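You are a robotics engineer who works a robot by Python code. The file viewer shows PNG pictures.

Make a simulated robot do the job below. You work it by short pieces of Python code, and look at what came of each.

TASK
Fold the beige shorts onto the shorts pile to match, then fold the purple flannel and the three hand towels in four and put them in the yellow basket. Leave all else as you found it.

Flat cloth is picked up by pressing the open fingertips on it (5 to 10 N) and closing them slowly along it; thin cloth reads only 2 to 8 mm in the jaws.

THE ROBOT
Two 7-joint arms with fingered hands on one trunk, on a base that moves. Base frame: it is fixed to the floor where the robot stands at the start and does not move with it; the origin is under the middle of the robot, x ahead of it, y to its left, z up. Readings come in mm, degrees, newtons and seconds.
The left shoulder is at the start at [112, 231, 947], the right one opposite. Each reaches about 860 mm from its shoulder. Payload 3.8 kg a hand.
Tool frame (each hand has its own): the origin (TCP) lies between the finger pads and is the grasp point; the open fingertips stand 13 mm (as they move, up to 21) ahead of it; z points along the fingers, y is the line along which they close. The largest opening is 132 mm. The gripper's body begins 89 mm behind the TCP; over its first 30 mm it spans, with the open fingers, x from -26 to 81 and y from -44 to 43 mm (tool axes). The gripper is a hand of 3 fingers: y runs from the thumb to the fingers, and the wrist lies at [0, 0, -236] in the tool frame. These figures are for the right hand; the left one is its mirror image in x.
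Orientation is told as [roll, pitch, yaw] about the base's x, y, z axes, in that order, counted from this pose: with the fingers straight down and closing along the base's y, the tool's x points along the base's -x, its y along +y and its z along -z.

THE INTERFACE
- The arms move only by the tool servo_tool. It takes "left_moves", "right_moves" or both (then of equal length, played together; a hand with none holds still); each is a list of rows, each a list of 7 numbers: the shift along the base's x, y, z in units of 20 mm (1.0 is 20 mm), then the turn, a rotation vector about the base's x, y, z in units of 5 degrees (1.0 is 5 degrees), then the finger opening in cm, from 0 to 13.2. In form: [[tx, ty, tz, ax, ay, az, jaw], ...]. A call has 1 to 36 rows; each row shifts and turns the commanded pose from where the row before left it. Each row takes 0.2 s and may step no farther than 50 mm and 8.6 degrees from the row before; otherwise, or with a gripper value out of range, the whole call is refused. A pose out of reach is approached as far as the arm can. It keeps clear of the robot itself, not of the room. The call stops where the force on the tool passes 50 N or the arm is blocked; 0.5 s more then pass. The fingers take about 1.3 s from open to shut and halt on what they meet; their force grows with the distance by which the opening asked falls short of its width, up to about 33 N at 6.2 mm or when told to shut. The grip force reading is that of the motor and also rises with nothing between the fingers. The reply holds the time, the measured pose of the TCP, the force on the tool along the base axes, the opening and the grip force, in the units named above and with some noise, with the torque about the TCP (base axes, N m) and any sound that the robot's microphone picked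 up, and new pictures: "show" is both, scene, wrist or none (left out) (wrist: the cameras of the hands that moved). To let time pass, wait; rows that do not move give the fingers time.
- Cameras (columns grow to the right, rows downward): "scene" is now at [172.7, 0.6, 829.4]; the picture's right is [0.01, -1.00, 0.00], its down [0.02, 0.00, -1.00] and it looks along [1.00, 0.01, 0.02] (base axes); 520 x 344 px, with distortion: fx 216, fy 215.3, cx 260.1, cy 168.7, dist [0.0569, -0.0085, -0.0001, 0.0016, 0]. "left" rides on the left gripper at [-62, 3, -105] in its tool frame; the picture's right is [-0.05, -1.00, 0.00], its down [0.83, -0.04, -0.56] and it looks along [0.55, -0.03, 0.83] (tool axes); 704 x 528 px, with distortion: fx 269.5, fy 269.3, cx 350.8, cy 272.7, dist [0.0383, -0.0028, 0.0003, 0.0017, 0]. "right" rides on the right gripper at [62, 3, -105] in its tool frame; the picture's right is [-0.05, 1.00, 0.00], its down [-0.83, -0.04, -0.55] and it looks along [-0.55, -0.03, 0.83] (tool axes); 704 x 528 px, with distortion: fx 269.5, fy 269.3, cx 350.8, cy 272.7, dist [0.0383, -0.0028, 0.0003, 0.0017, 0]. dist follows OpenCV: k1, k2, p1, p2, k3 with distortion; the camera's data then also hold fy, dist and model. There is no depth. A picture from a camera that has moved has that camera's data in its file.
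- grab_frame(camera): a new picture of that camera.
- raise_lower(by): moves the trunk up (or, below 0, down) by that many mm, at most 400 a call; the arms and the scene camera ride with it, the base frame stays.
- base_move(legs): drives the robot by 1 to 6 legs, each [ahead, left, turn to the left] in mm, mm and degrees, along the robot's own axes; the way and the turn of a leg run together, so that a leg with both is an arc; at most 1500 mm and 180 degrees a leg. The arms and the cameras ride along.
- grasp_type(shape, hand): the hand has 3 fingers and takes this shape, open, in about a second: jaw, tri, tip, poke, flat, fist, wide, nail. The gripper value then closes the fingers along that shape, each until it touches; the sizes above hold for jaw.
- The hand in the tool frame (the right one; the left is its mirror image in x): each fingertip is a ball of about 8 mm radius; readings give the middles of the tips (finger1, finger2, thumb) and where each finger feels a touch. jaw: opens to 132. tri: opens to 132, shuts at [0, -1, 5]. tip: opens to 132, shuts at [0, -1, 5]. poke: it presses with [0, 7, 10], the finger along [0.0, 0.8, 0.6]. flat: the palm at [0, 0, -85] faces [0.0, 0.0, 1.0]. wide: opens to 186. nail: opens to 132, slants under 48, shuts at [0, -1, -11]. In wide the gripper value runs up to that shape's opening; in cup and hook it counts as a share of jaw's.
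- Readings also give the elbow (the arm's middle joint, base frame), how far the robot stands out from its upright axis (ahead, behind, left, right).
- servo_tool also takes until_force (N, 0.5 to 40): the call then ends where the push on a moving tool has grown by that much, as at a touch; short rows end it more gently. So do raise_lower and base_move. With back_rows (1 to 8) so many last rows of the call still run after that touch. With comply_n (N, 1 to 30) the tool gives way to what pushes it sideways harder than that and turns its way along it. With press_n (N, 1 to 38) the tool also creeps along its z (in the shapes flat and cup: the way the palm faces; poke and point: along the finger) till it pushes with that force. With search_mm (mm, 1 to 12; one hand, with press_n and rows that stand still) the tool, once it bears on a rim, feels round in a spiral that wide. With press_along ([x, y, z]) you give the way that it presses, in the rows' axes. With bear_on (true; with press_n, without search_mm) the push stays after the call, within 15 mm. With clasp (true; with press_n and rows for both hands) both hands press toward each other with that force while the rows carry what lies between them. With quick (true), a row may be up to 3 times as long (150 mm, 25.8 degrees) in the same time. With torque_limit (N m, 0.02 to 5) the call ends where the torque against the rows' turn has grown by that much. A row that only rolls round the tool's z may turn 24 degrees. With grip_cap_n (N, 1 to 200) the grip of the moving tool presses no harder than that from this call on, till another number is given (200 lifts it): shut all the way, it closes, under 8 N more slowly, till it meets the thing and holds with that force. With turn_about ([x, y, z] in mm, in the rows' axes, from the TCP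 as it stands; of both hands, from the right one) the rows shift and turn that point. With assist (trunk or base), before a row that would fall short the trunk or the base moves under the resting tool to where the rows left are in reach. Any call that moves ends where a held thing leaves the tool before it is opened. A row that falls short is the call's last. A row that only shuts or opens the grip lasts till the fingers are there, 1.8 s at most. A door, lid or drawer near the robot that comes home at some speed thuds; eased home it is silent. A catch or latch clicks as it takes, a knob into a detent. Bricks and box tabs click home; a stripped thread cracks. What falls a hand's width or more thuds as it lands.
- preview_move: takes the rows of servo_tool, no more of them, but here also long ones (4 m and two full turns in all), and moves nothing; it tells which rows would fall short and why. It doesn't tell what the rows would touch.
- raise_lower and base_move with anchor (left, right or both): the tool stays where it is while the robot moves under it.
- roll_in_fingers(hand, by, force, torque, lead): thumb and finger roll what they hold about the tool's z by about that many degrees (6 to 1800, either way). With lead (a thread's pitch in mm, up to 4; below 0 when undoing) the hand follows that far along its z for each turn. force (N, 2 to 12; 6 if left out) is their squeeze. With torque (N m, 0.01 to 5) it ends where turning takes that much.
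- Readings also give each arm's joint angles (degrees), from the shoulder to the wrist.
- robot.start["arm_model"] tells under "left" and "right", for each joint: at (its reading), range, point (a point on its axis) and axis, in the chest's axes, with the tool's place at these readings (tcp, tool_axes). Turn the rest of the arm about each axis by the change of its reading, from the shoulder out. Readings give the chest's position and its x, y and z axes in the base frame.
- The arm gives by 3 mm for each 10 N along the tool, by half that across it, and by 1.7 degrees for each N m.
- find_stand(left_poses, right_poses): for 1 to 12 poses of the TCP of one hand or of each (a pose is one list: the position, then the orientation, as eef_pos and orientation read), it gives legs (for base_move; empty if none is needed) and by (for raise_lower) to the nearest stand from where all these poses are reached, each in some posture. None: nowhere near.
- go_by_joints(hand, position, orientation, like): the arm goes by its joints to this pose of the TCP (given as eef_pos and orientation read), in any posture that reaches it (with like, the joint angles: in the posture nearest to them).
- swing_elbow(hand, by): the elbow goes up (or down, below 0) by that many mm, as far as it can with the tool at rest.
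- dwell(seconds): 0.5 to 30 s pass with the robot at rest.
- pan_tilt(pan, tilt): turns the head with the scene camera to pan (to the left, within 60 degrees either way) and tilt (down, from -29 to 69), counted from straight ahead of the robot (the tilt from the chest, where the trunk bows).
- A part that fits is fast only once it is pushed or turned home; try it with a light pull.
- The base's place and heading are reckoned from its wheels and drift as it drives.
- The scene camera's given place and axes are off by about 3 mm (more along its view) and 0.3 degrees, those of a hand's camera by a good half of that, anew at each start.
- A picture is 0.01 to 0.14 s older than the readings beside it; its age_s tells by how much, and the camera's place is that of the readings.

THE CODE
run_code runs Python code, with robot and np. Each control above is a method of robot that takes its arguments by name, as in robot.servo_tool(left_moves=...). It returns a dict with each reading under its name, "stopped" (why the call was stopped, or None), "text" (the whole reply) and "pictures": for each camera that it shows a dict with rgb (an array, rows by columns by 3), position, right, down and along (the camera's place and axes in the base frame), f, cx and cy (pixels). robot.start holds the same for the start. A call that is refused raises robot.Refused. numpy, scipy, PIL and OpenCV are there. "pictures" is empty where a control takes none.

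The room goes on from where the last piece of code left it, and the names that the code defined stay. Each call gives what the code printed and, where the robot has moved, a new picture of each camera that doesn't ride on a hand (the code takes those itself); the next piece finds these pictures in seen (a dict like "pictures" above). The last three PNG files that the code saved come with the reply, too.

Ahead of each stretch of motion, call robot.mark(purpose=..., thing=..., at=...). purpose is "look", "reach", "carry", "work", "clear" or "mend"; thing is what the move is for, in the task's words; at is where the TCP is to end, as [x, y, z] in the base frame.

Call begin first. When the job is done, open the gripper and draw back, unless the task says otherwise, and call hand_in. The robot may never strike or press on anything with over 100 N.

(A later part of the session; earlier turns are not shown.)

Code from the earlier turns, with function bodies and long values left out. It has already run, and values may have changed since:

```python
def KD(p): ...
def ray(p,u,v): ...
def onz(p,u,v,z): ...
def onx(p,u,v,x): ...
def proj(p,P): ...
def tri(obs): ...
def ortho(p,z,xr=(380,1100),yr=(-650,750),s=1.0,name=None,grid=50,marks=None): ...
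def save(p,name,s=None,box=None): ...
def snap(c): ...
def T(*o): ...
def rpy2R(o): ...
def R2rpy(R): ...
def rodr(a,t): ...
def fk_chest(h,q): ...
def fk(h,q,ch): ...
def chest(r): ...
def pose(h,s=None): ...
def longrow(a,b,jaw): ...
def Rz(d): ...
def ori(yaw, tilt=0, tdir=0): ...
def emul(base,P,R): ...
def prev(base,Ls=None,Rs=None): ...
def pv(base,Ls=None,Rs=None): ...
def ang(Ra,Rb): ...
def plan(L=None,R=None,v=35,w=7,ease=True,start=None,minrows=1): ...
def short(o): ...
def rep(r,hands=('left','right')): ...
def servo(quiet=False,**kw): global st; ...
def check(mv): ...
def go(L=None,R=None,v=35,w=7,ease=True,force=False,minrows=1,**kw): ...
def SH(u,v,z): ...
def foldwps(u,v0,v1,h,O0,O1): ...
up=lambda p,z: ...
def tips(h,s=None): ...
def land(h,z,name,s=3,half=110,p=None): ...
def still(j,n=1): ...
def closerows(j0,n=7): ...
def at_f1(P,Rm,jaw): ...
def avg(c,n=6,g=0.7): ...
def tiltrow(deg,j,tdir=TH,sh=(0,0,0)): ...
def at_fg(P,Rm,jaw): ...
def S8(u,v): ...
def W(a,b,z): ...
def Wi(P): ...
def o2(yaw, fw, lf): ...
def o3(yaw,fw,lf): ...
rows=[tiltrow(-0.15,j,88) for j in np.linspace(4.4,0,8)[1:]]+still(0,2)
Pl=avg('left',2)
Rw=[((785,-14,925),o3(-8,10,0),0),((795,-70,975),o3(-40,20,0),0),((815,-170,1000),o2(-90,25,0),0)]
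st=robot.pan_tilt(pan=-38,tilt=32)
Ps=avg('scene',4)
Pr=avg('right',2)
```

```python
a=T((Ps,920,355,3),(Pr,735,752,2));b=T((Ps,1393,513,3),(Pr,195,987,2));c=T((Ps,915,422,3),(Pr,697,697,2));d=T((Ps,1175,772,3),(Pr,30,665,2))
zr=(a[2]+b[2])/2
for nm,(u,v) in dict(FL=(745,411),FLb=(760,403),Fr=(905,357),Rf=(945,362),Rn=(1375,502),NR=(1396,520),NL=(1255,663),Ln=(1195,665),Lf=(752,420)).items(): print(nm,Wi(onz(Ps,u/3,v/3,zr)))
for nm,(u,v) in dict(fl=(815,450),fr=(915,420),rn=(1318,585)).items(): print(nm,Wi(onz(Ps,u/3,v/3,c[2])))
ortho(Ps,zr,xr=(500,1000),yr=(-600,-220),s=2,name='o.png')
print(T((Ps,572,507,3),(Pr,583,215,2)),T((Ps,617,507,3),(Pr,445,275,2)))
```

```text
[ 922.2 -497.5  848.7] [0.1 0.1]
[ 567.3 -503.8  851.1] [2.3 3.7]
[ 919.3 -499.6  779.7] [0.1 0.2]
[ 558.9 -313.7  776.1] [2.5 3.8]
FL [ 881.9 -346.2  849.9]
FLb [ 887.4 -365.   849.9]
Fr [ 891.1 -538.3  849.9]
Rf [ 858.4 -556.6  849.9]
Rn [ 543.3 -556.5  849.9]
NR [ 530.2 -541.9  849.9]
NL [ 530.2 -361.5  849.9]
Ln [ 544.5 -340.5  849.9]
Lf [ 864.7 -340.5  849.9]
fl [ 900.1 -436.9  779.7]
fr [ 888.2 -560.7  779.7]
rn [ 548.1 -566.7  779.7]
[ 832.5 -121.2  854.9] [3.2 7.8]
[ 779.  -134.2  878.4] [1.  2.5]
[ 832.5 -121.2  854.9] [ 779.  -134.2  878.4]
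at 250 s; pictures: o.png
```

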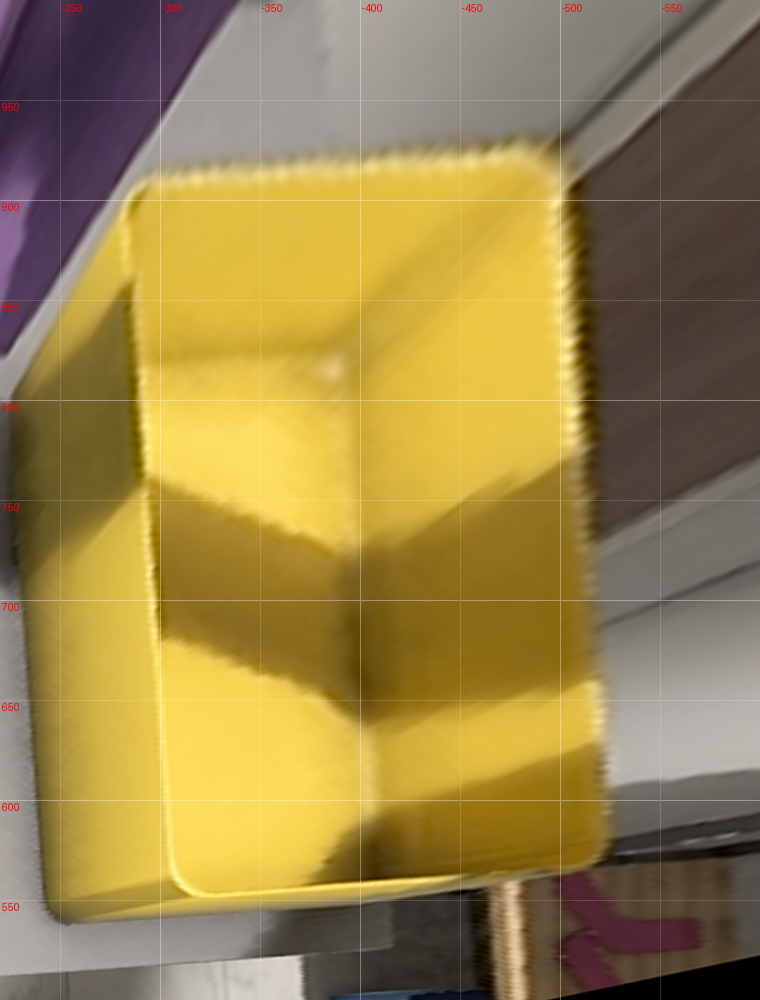

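```python
robot.mark(purpose='carry',thing='purple flannel',at=W(800,-449,862).tolist())
Rw=[(W(835,-350,1015),o2(-90,27,0),0),(W(858,-435,1000),o2(-90,28,0),0),(W(862,-449,930),o2(-90,30,0),0),(W(832,-449,896),o2(-90,34,0),0),(W(800,-449,862),o2(-90,38,0),0)]
go(R=Rw,v=25,w=6)
Ps=avg('scene',4); Pr=avg('right',2)
save(Ps,'s.png',6,box=(220,60,480,240));save(Pr,'r.png',2)
```

```text
t 253.7 stopped: None
  right [827.5, -397.2, 862.6] [37.5, 0.0, -86.1] F [1.2, 1.1, 0.0] open 6.2 grip 13.9 q [27, 88, -39, 112, 49, -42, 50]
  > right joints allow a turn about the tool's z of: [290.0, -280.0]
at 254 s; pictures: scene, s.png, r.png
```

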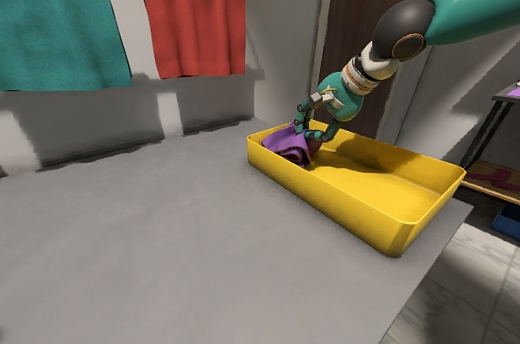

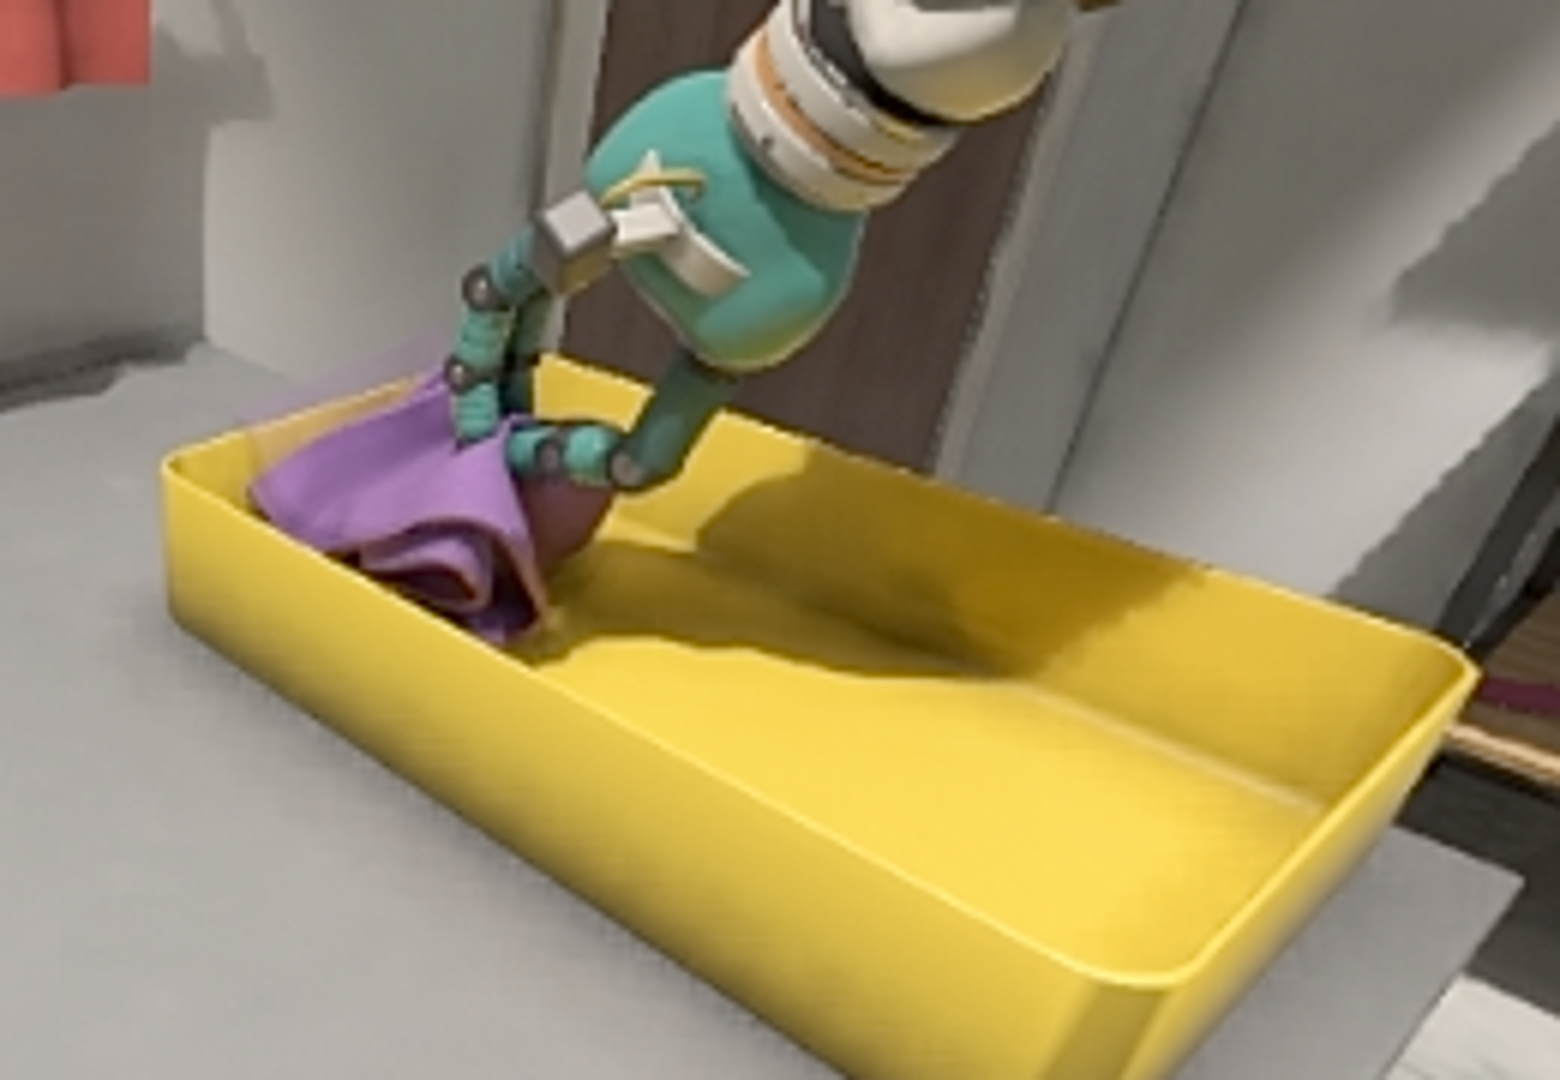

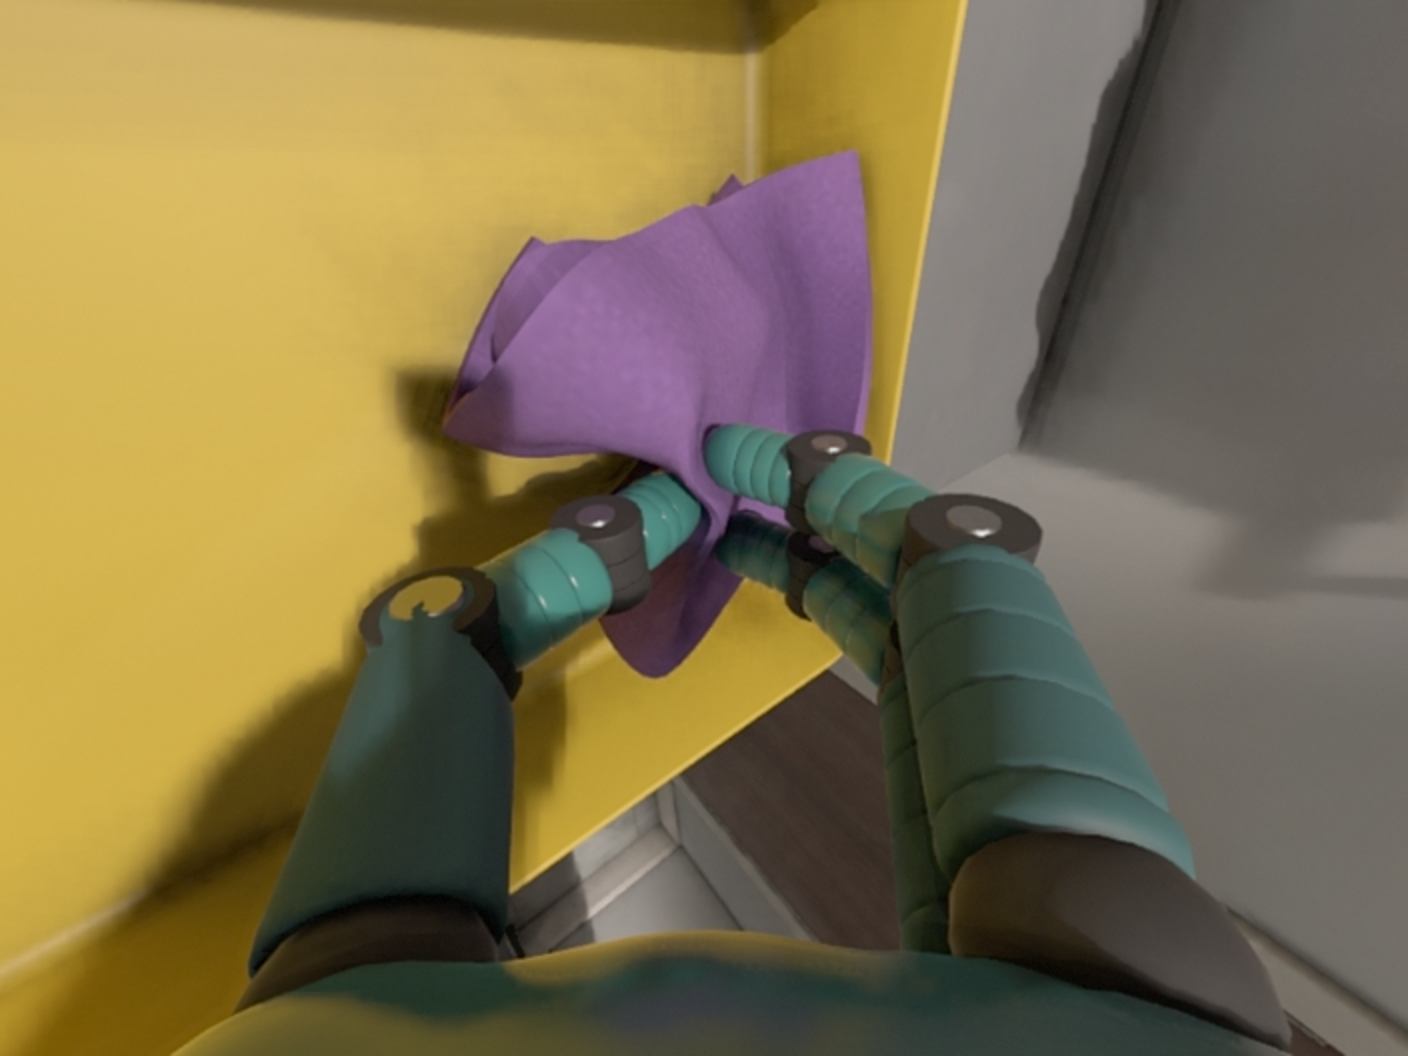

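```python
robot.mark(purpose='carry',thing='purple flannel',at=W(752,-449,810).tolist())
go(R=[(W(770,-449,835),o2(-90,40,0),0),(W(752,-449,810),o2(-90,42,0),0)],v=15)
Pr=avg('right',2);Ps=avg('scene',3)
save(Ps,'s.png',6,box=(220,60,480,240));save(Pr,'r.png',2)
```

```text
t 256.2 stopped: None
  right [779.6, -399.0, 810.0] [42.3, 0.0, -86.3] F [0.5, -0.7, 1.4] open 5.2 grip 14.1 q [10, 85, -34, 117, 24, -36, 67]
  > right joints allow a turn about the tool's z of: [300.0, -310.0]
at 256 s; pictures: scene, s.png, r.png
```

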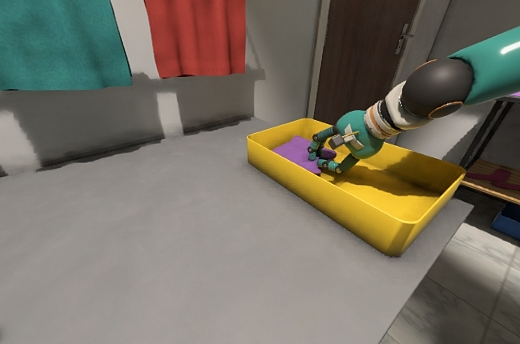

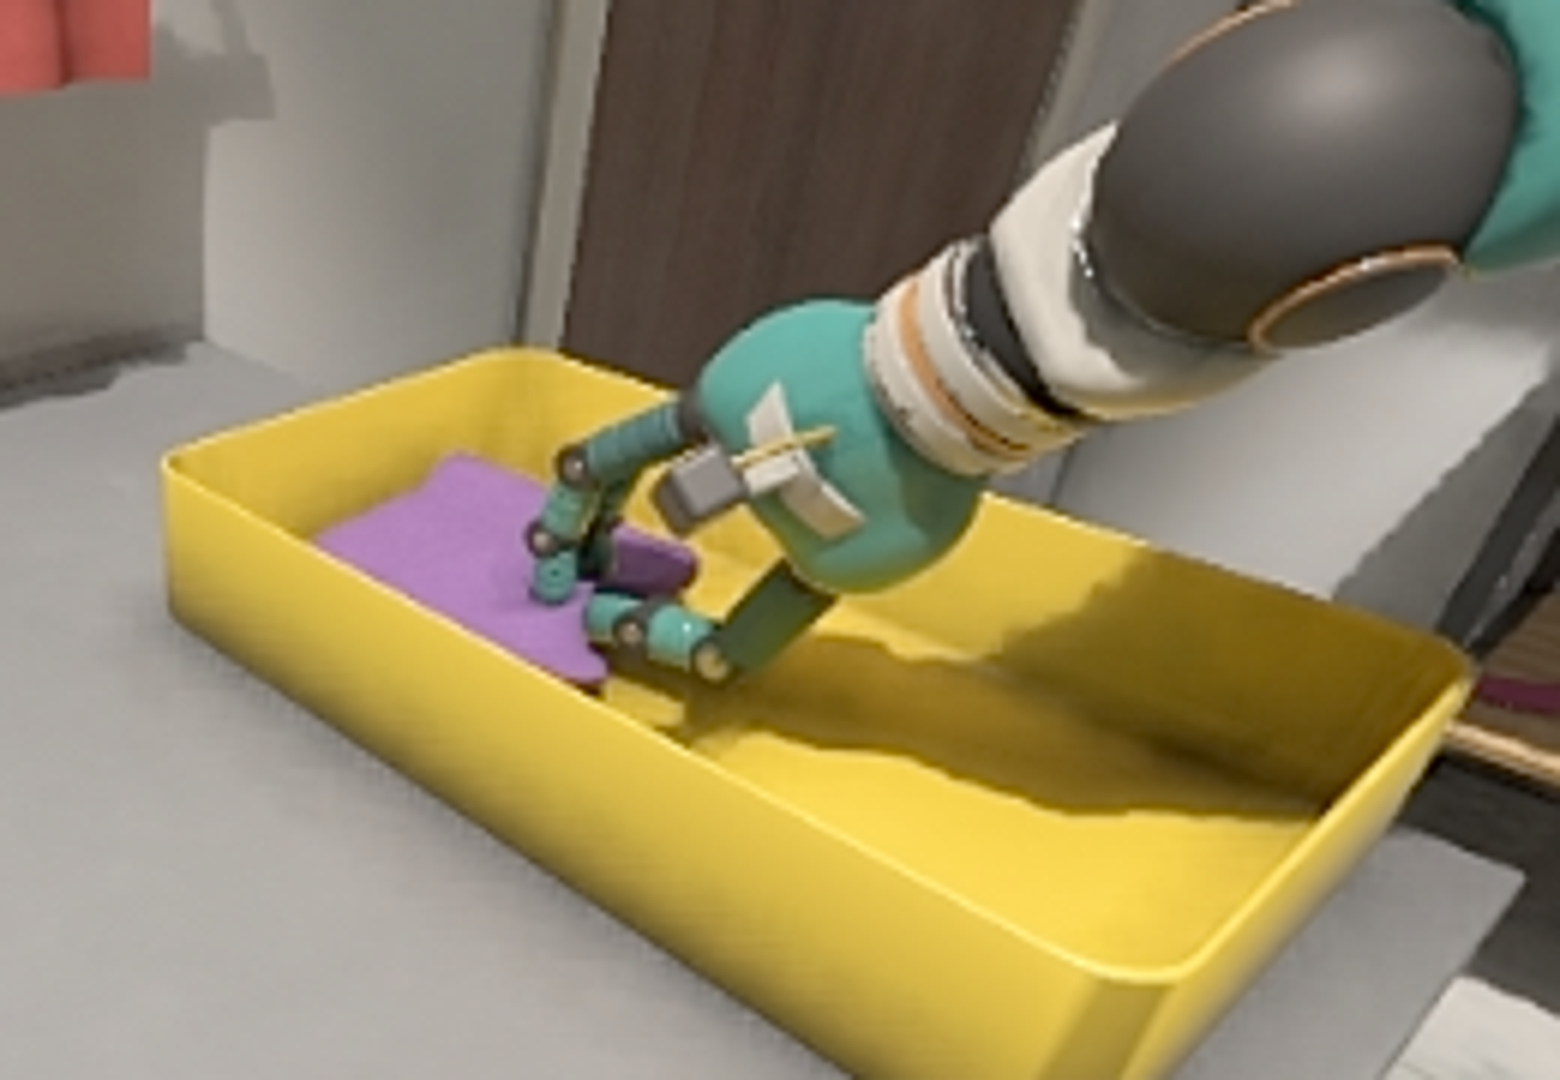

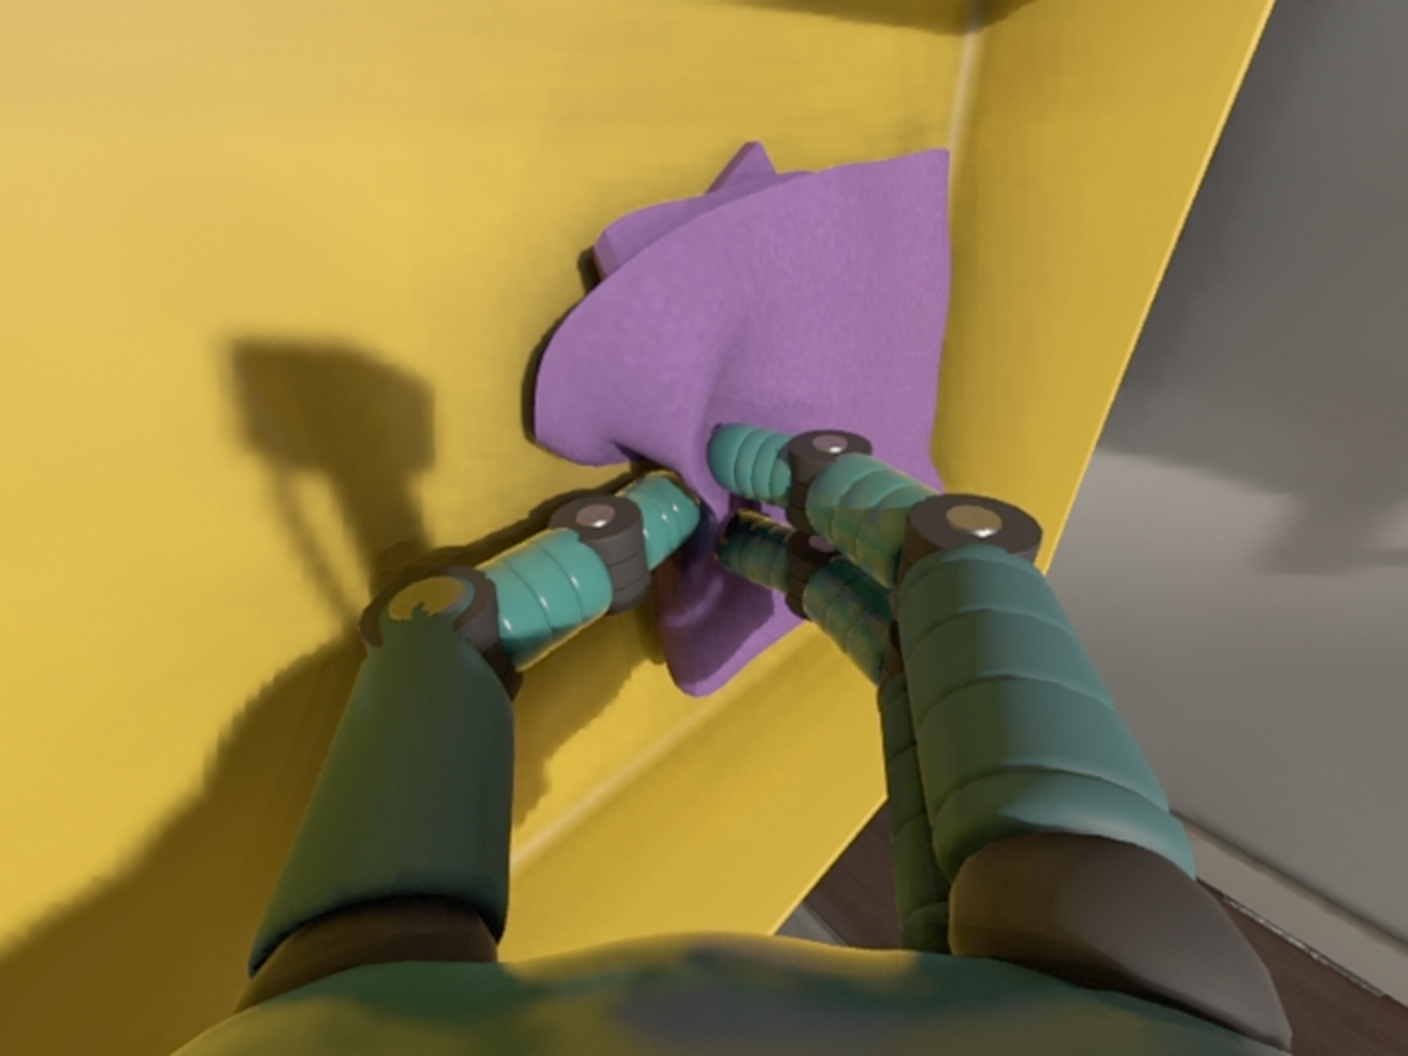

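```python
Pr=avg('right',6,1.0);save(Pr,'r.png',6,box=(250,50,490,260))
ortho(Pr,795,xr=(730,930),yr=(-500,-280),s=5,name='o.png',grid=20,marks=list(tips('right')))
```

```text
at 256 s; pictures: r.png, o.png
```

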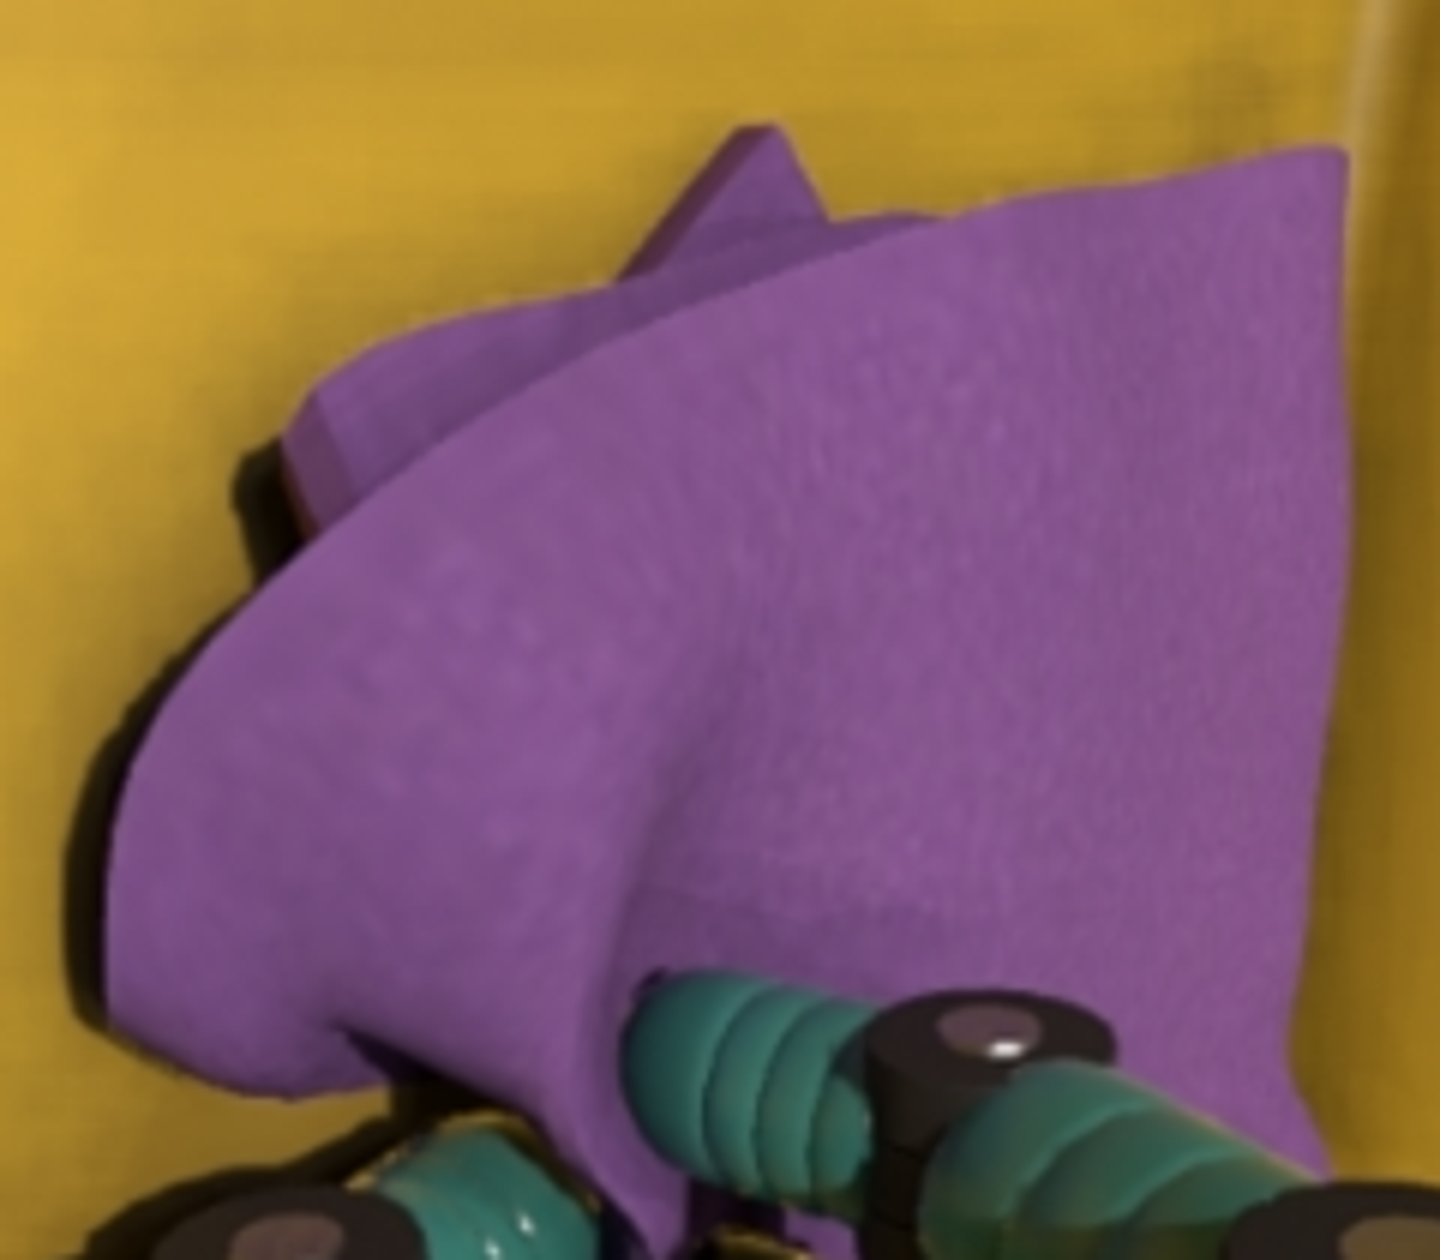

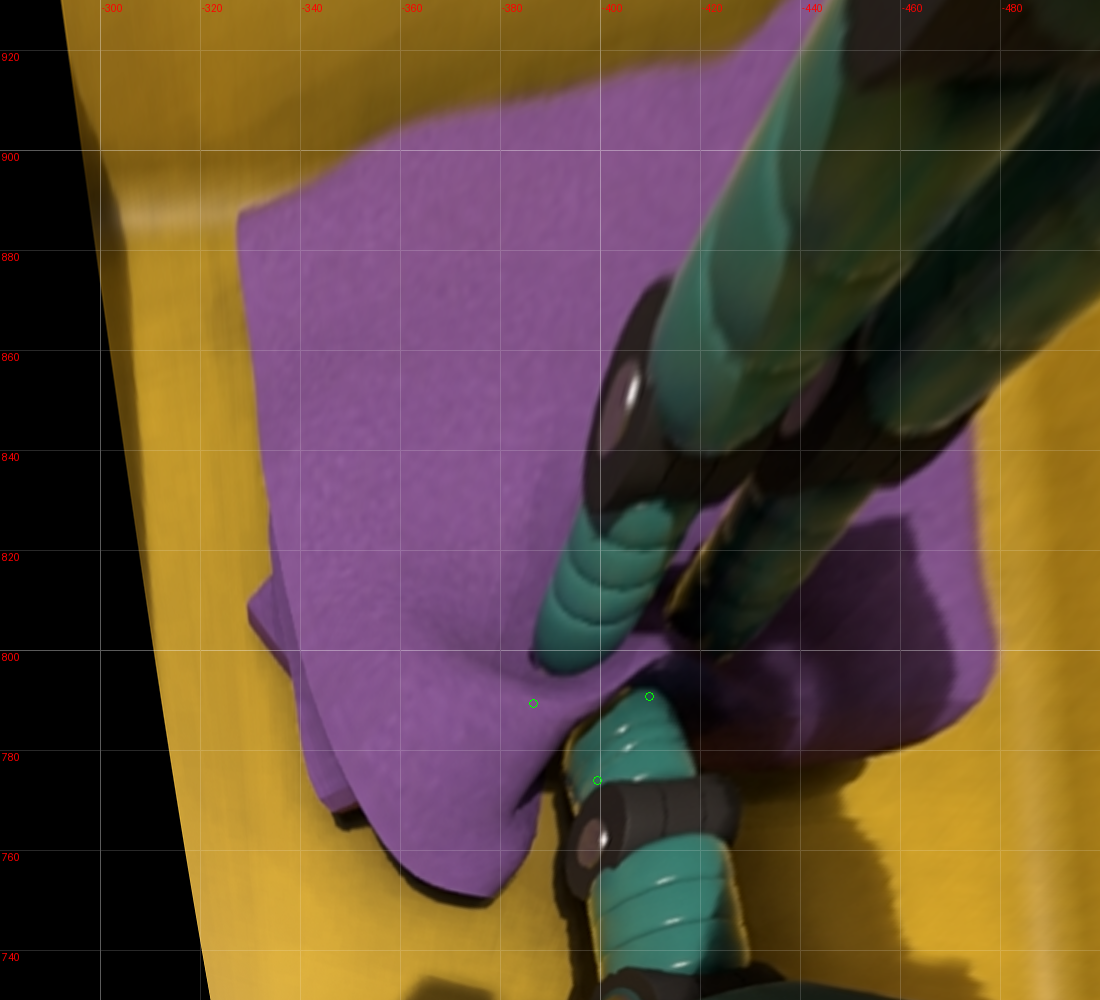

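```python
robot.mark(purpose='mend',thing='purple flannel',at=W(815,-449,950).tolist())
Rw=[(W(775,-449,870),o2(-90,32,0),0),(W(775,-449,940),o2(-75,20,0),0),(W(770,-449,955),o2(0,15,0),0),(W(790,-449,955),o2(60,20,0),0),(W(815,-449,950),o2(90,28,0),0)]
go(R=Rw,v=25,w=8)
Pr=avg('right',2);Ps=avg('scene',3)
save(Ps,'s.png',6,box=(220,40,480,220));save(Pr,'r.png',2)
```

```text
t 262.4 stopped: None
  right [842.5, -395.4, 949.1] [-28.0, -0.1, 93.7] F [0.4, -1.3, 0.6] open 5.2 grip 14.3 q [47, 92, -43, 108, 76, -58, -144]
  > right joints allow a turn about the tool's z of: [360.0, -30.0]
at 264 s; pictures: scene, s.png, r.png
```

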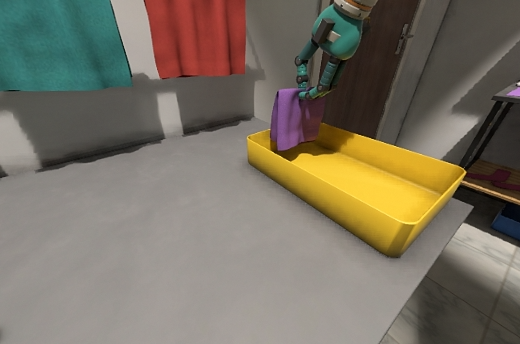

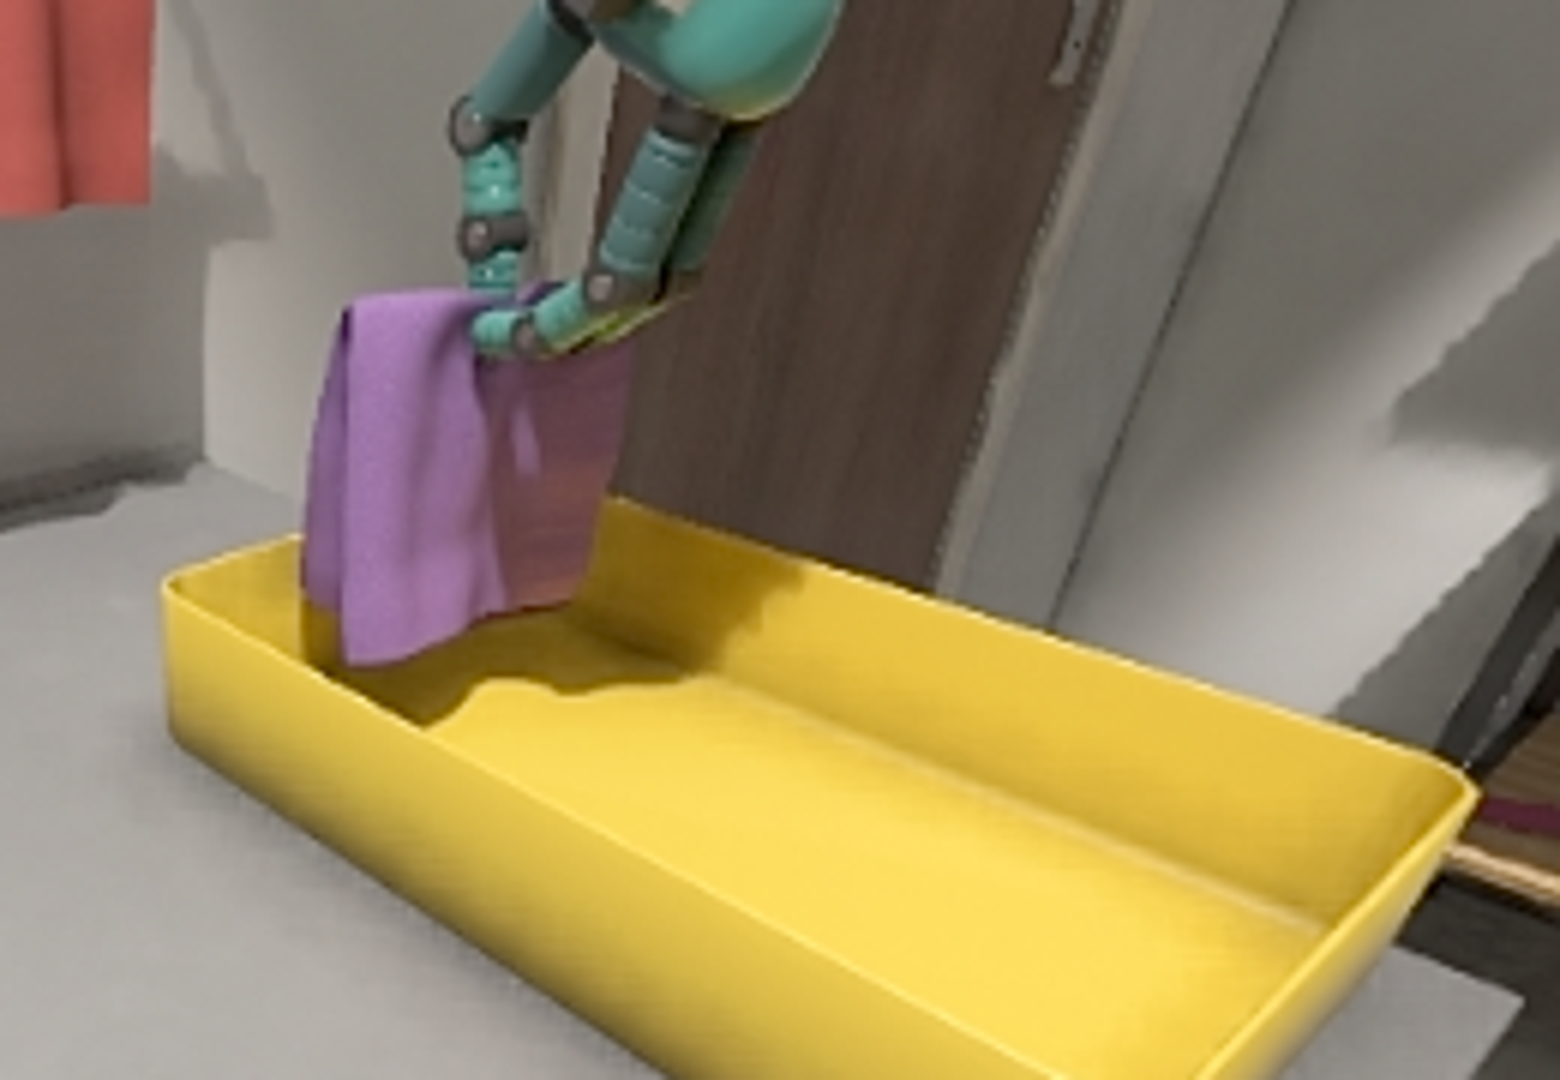

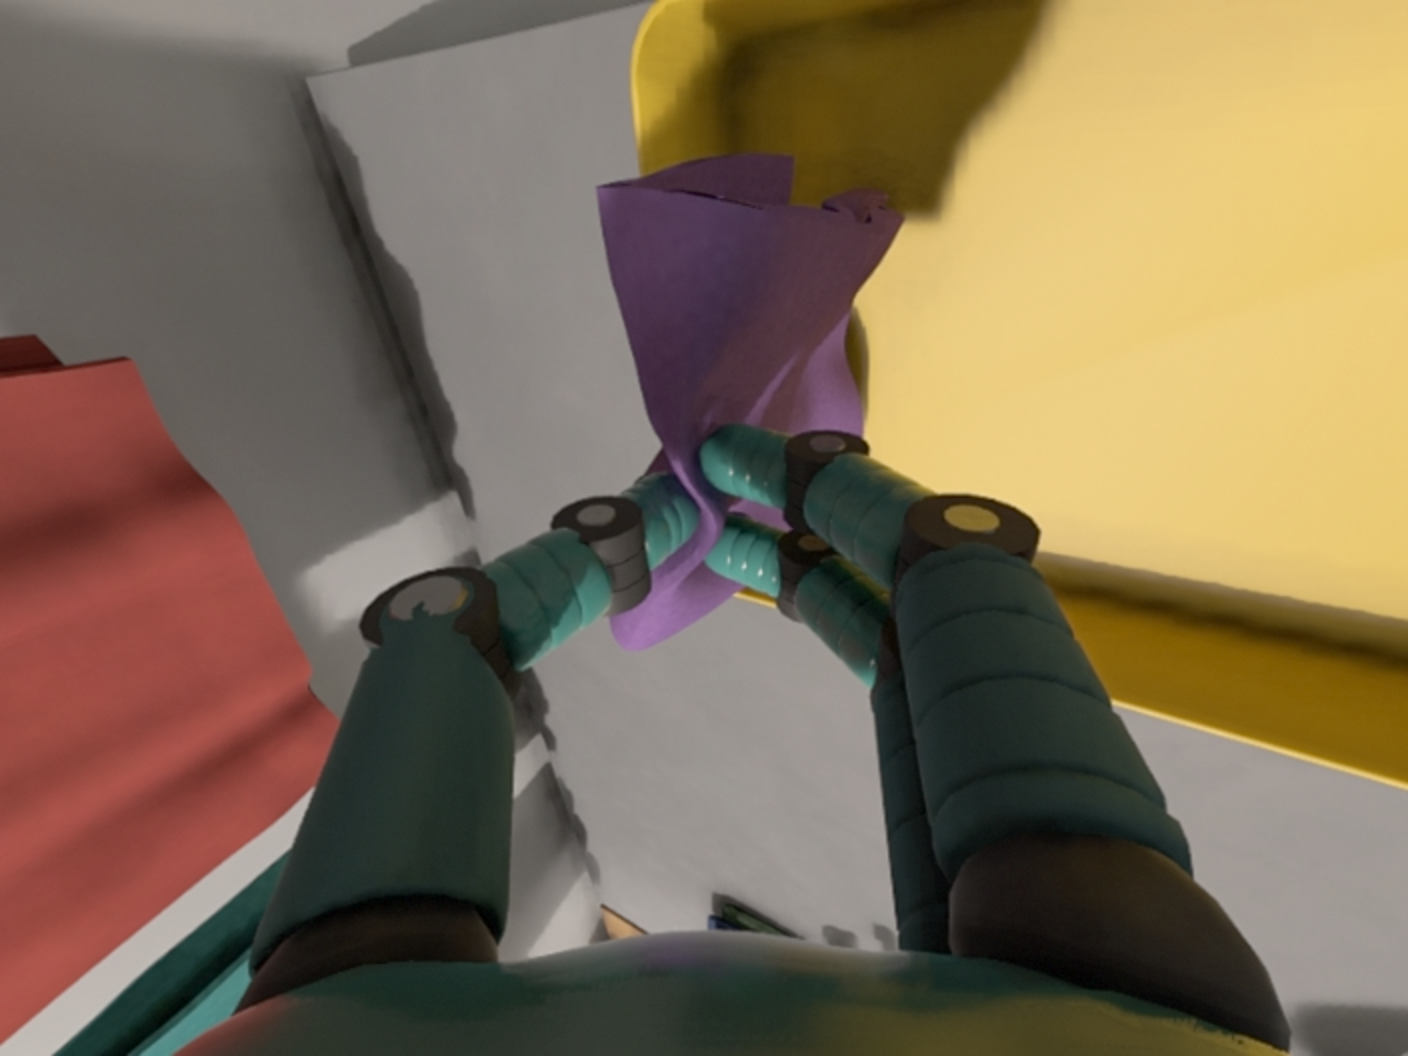

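```python
robot.mark(purpose='carry',thing='purple flannel',at=W(752,-449,811).tolist())
Rw=[(W(848,-449,930),o2(90,30,0),0),(W(822,-449,900),o2(90,33,0),0),(W(790,-449,864),o2(90,37,0),0),(W(766,-449,832),o2(90,40,0),0),(W(752,-449,811),o2(90,42,0),0)]
go(R=Rw,v=18,w=6)
Pr=avg('right',3);Ps=avg('scene',3)
save(Ps,'s.png',6,box=(220,60,480,240));save(Pr,'r.png',2)
ortho(Pr,795,xr=(730,930),yr=(-510,-290),s=5,name='o.png',grid=20,marks=list(tips('right')))
```

```text
t 266.7 stopped: None
  right [779.0, -400.1, 812.1] [-42.1, 0.0, 93.6] F [0.0, -0.2, -0.6] open 5.1 grip 13.7 q [16, 88, -42, 117, 22, -34, -107]
  > right joints allow a turn about the tool's z of: [360.0, -130.0]
at 267 s; pictures: scene, s.png, r.png, o.png
```

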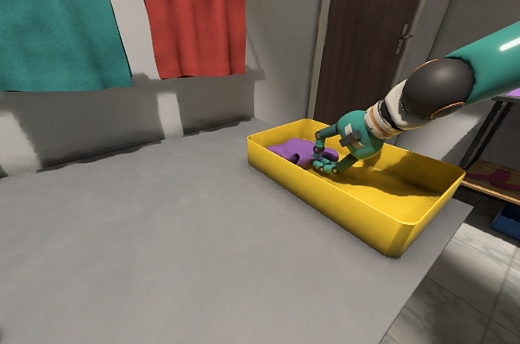

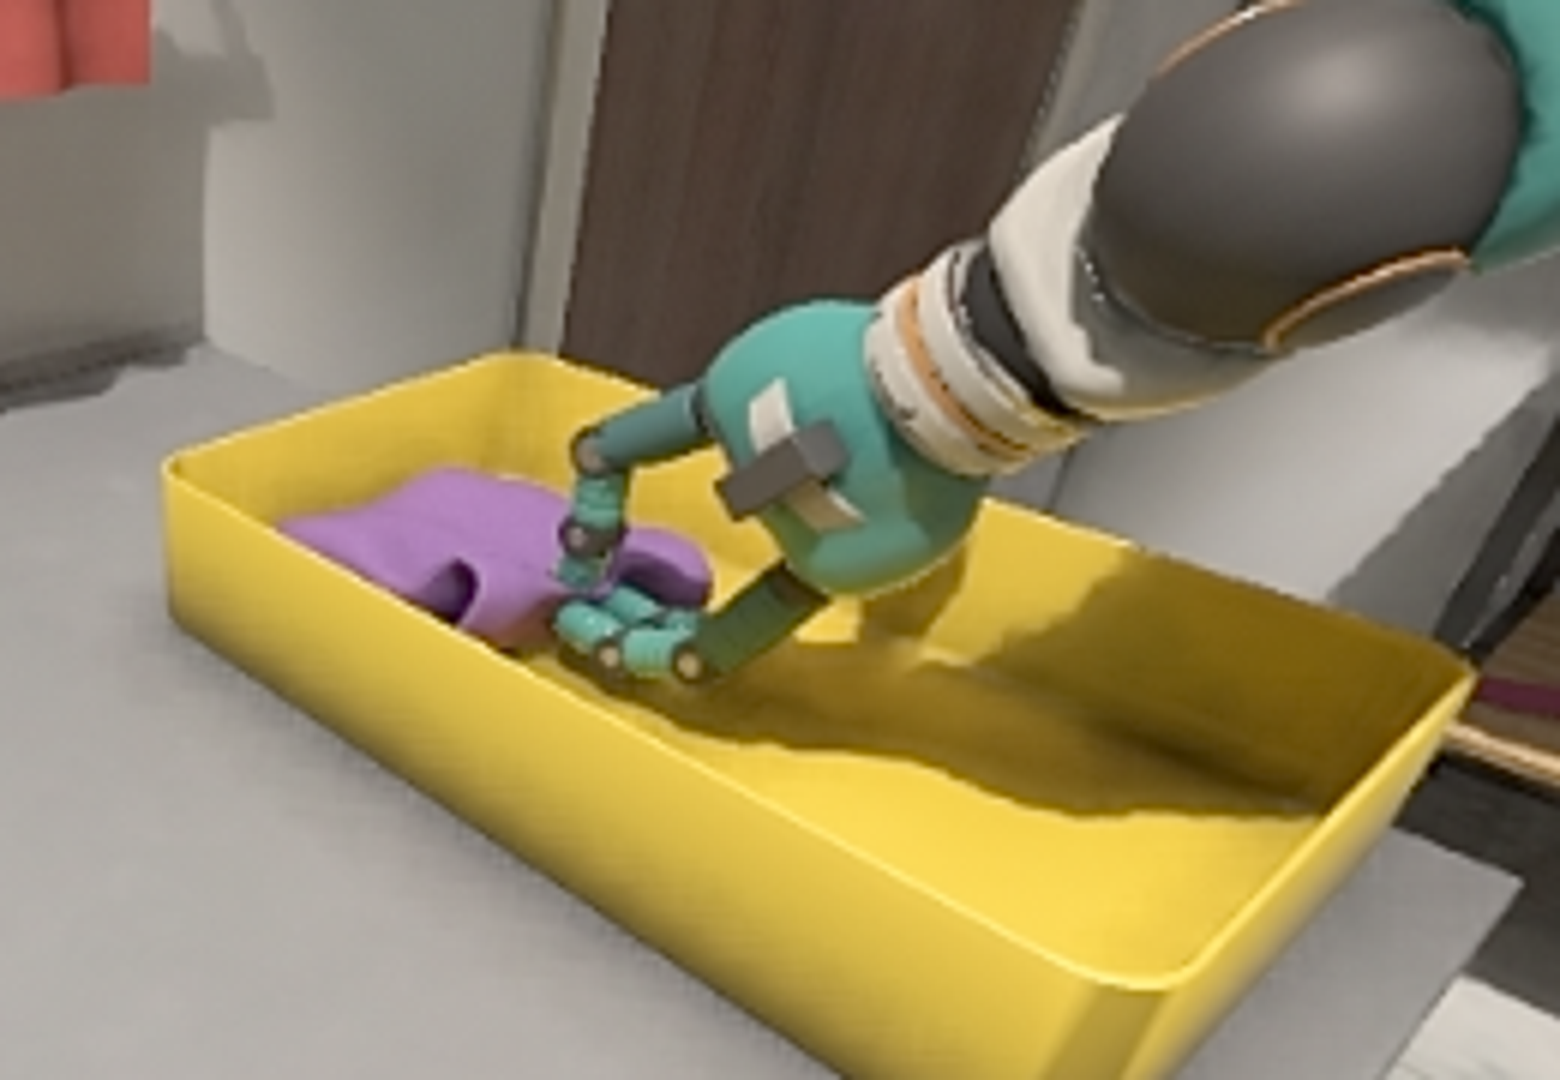

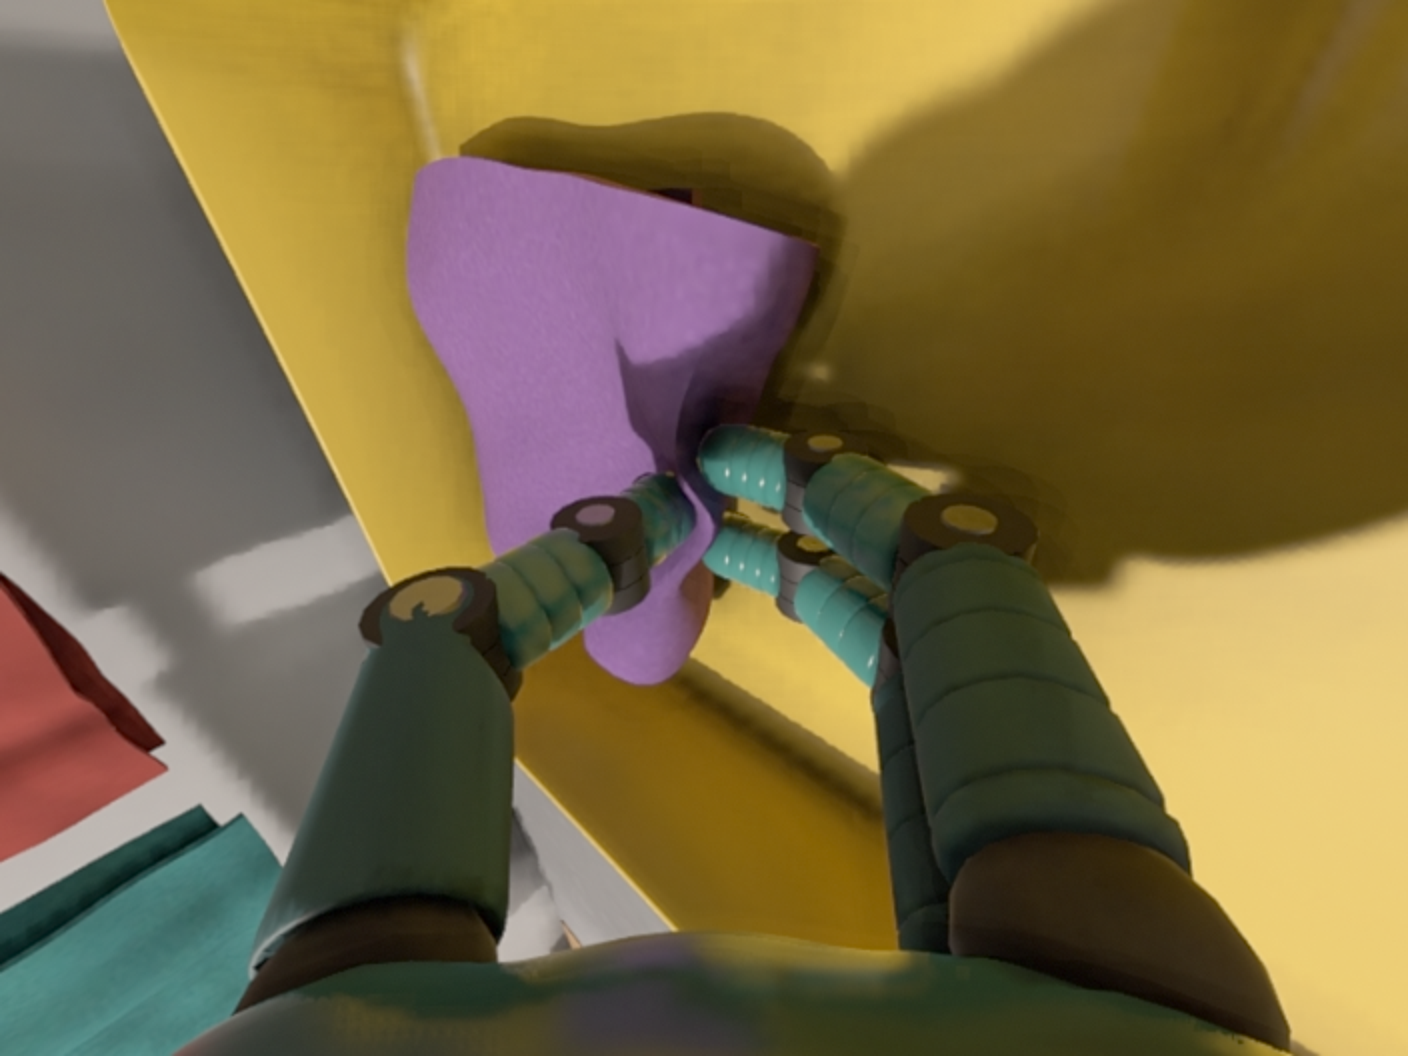

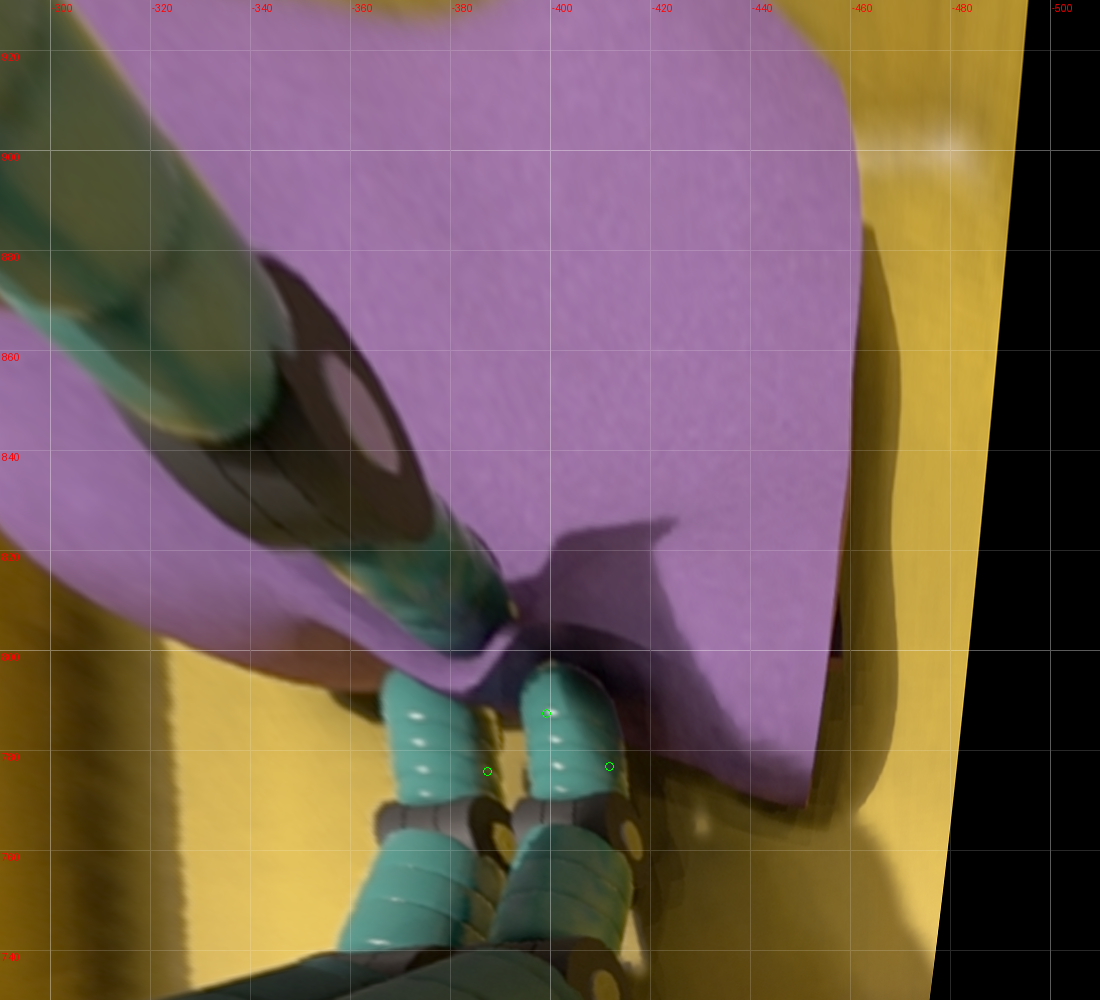

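```python
Pr=avg('right',10,0.5);save(Pr,'r.png',6,box=(190,40,440,220))
Ps=avg('scene',10,0.6);save(Ps,'s.png',14,box=(255,125,350,185))
print(T((Ps,220+450/6,60+470/6,1),(Pr,430,165,2)),T((Ps,220+710/6,60+575/6,1),(Pr,815,245,2)),T((Ps,220+465/6,60+570/6,1),(Pr,640,680,2)))
```

```text
[ 921.2 -459.9  791.5] [1.6 8.1]
[ 763.5 -452.5  808.9] [1.1 8.7]
[ 792.5 -347.4  829.1] [1.5 5.9]
[ 921.2 -459.9  791.5] [ 763.5 -452.5  808.9] [ 792.5 -347.4  829.1]
at 267 s; pictures: r.png, s.png
```

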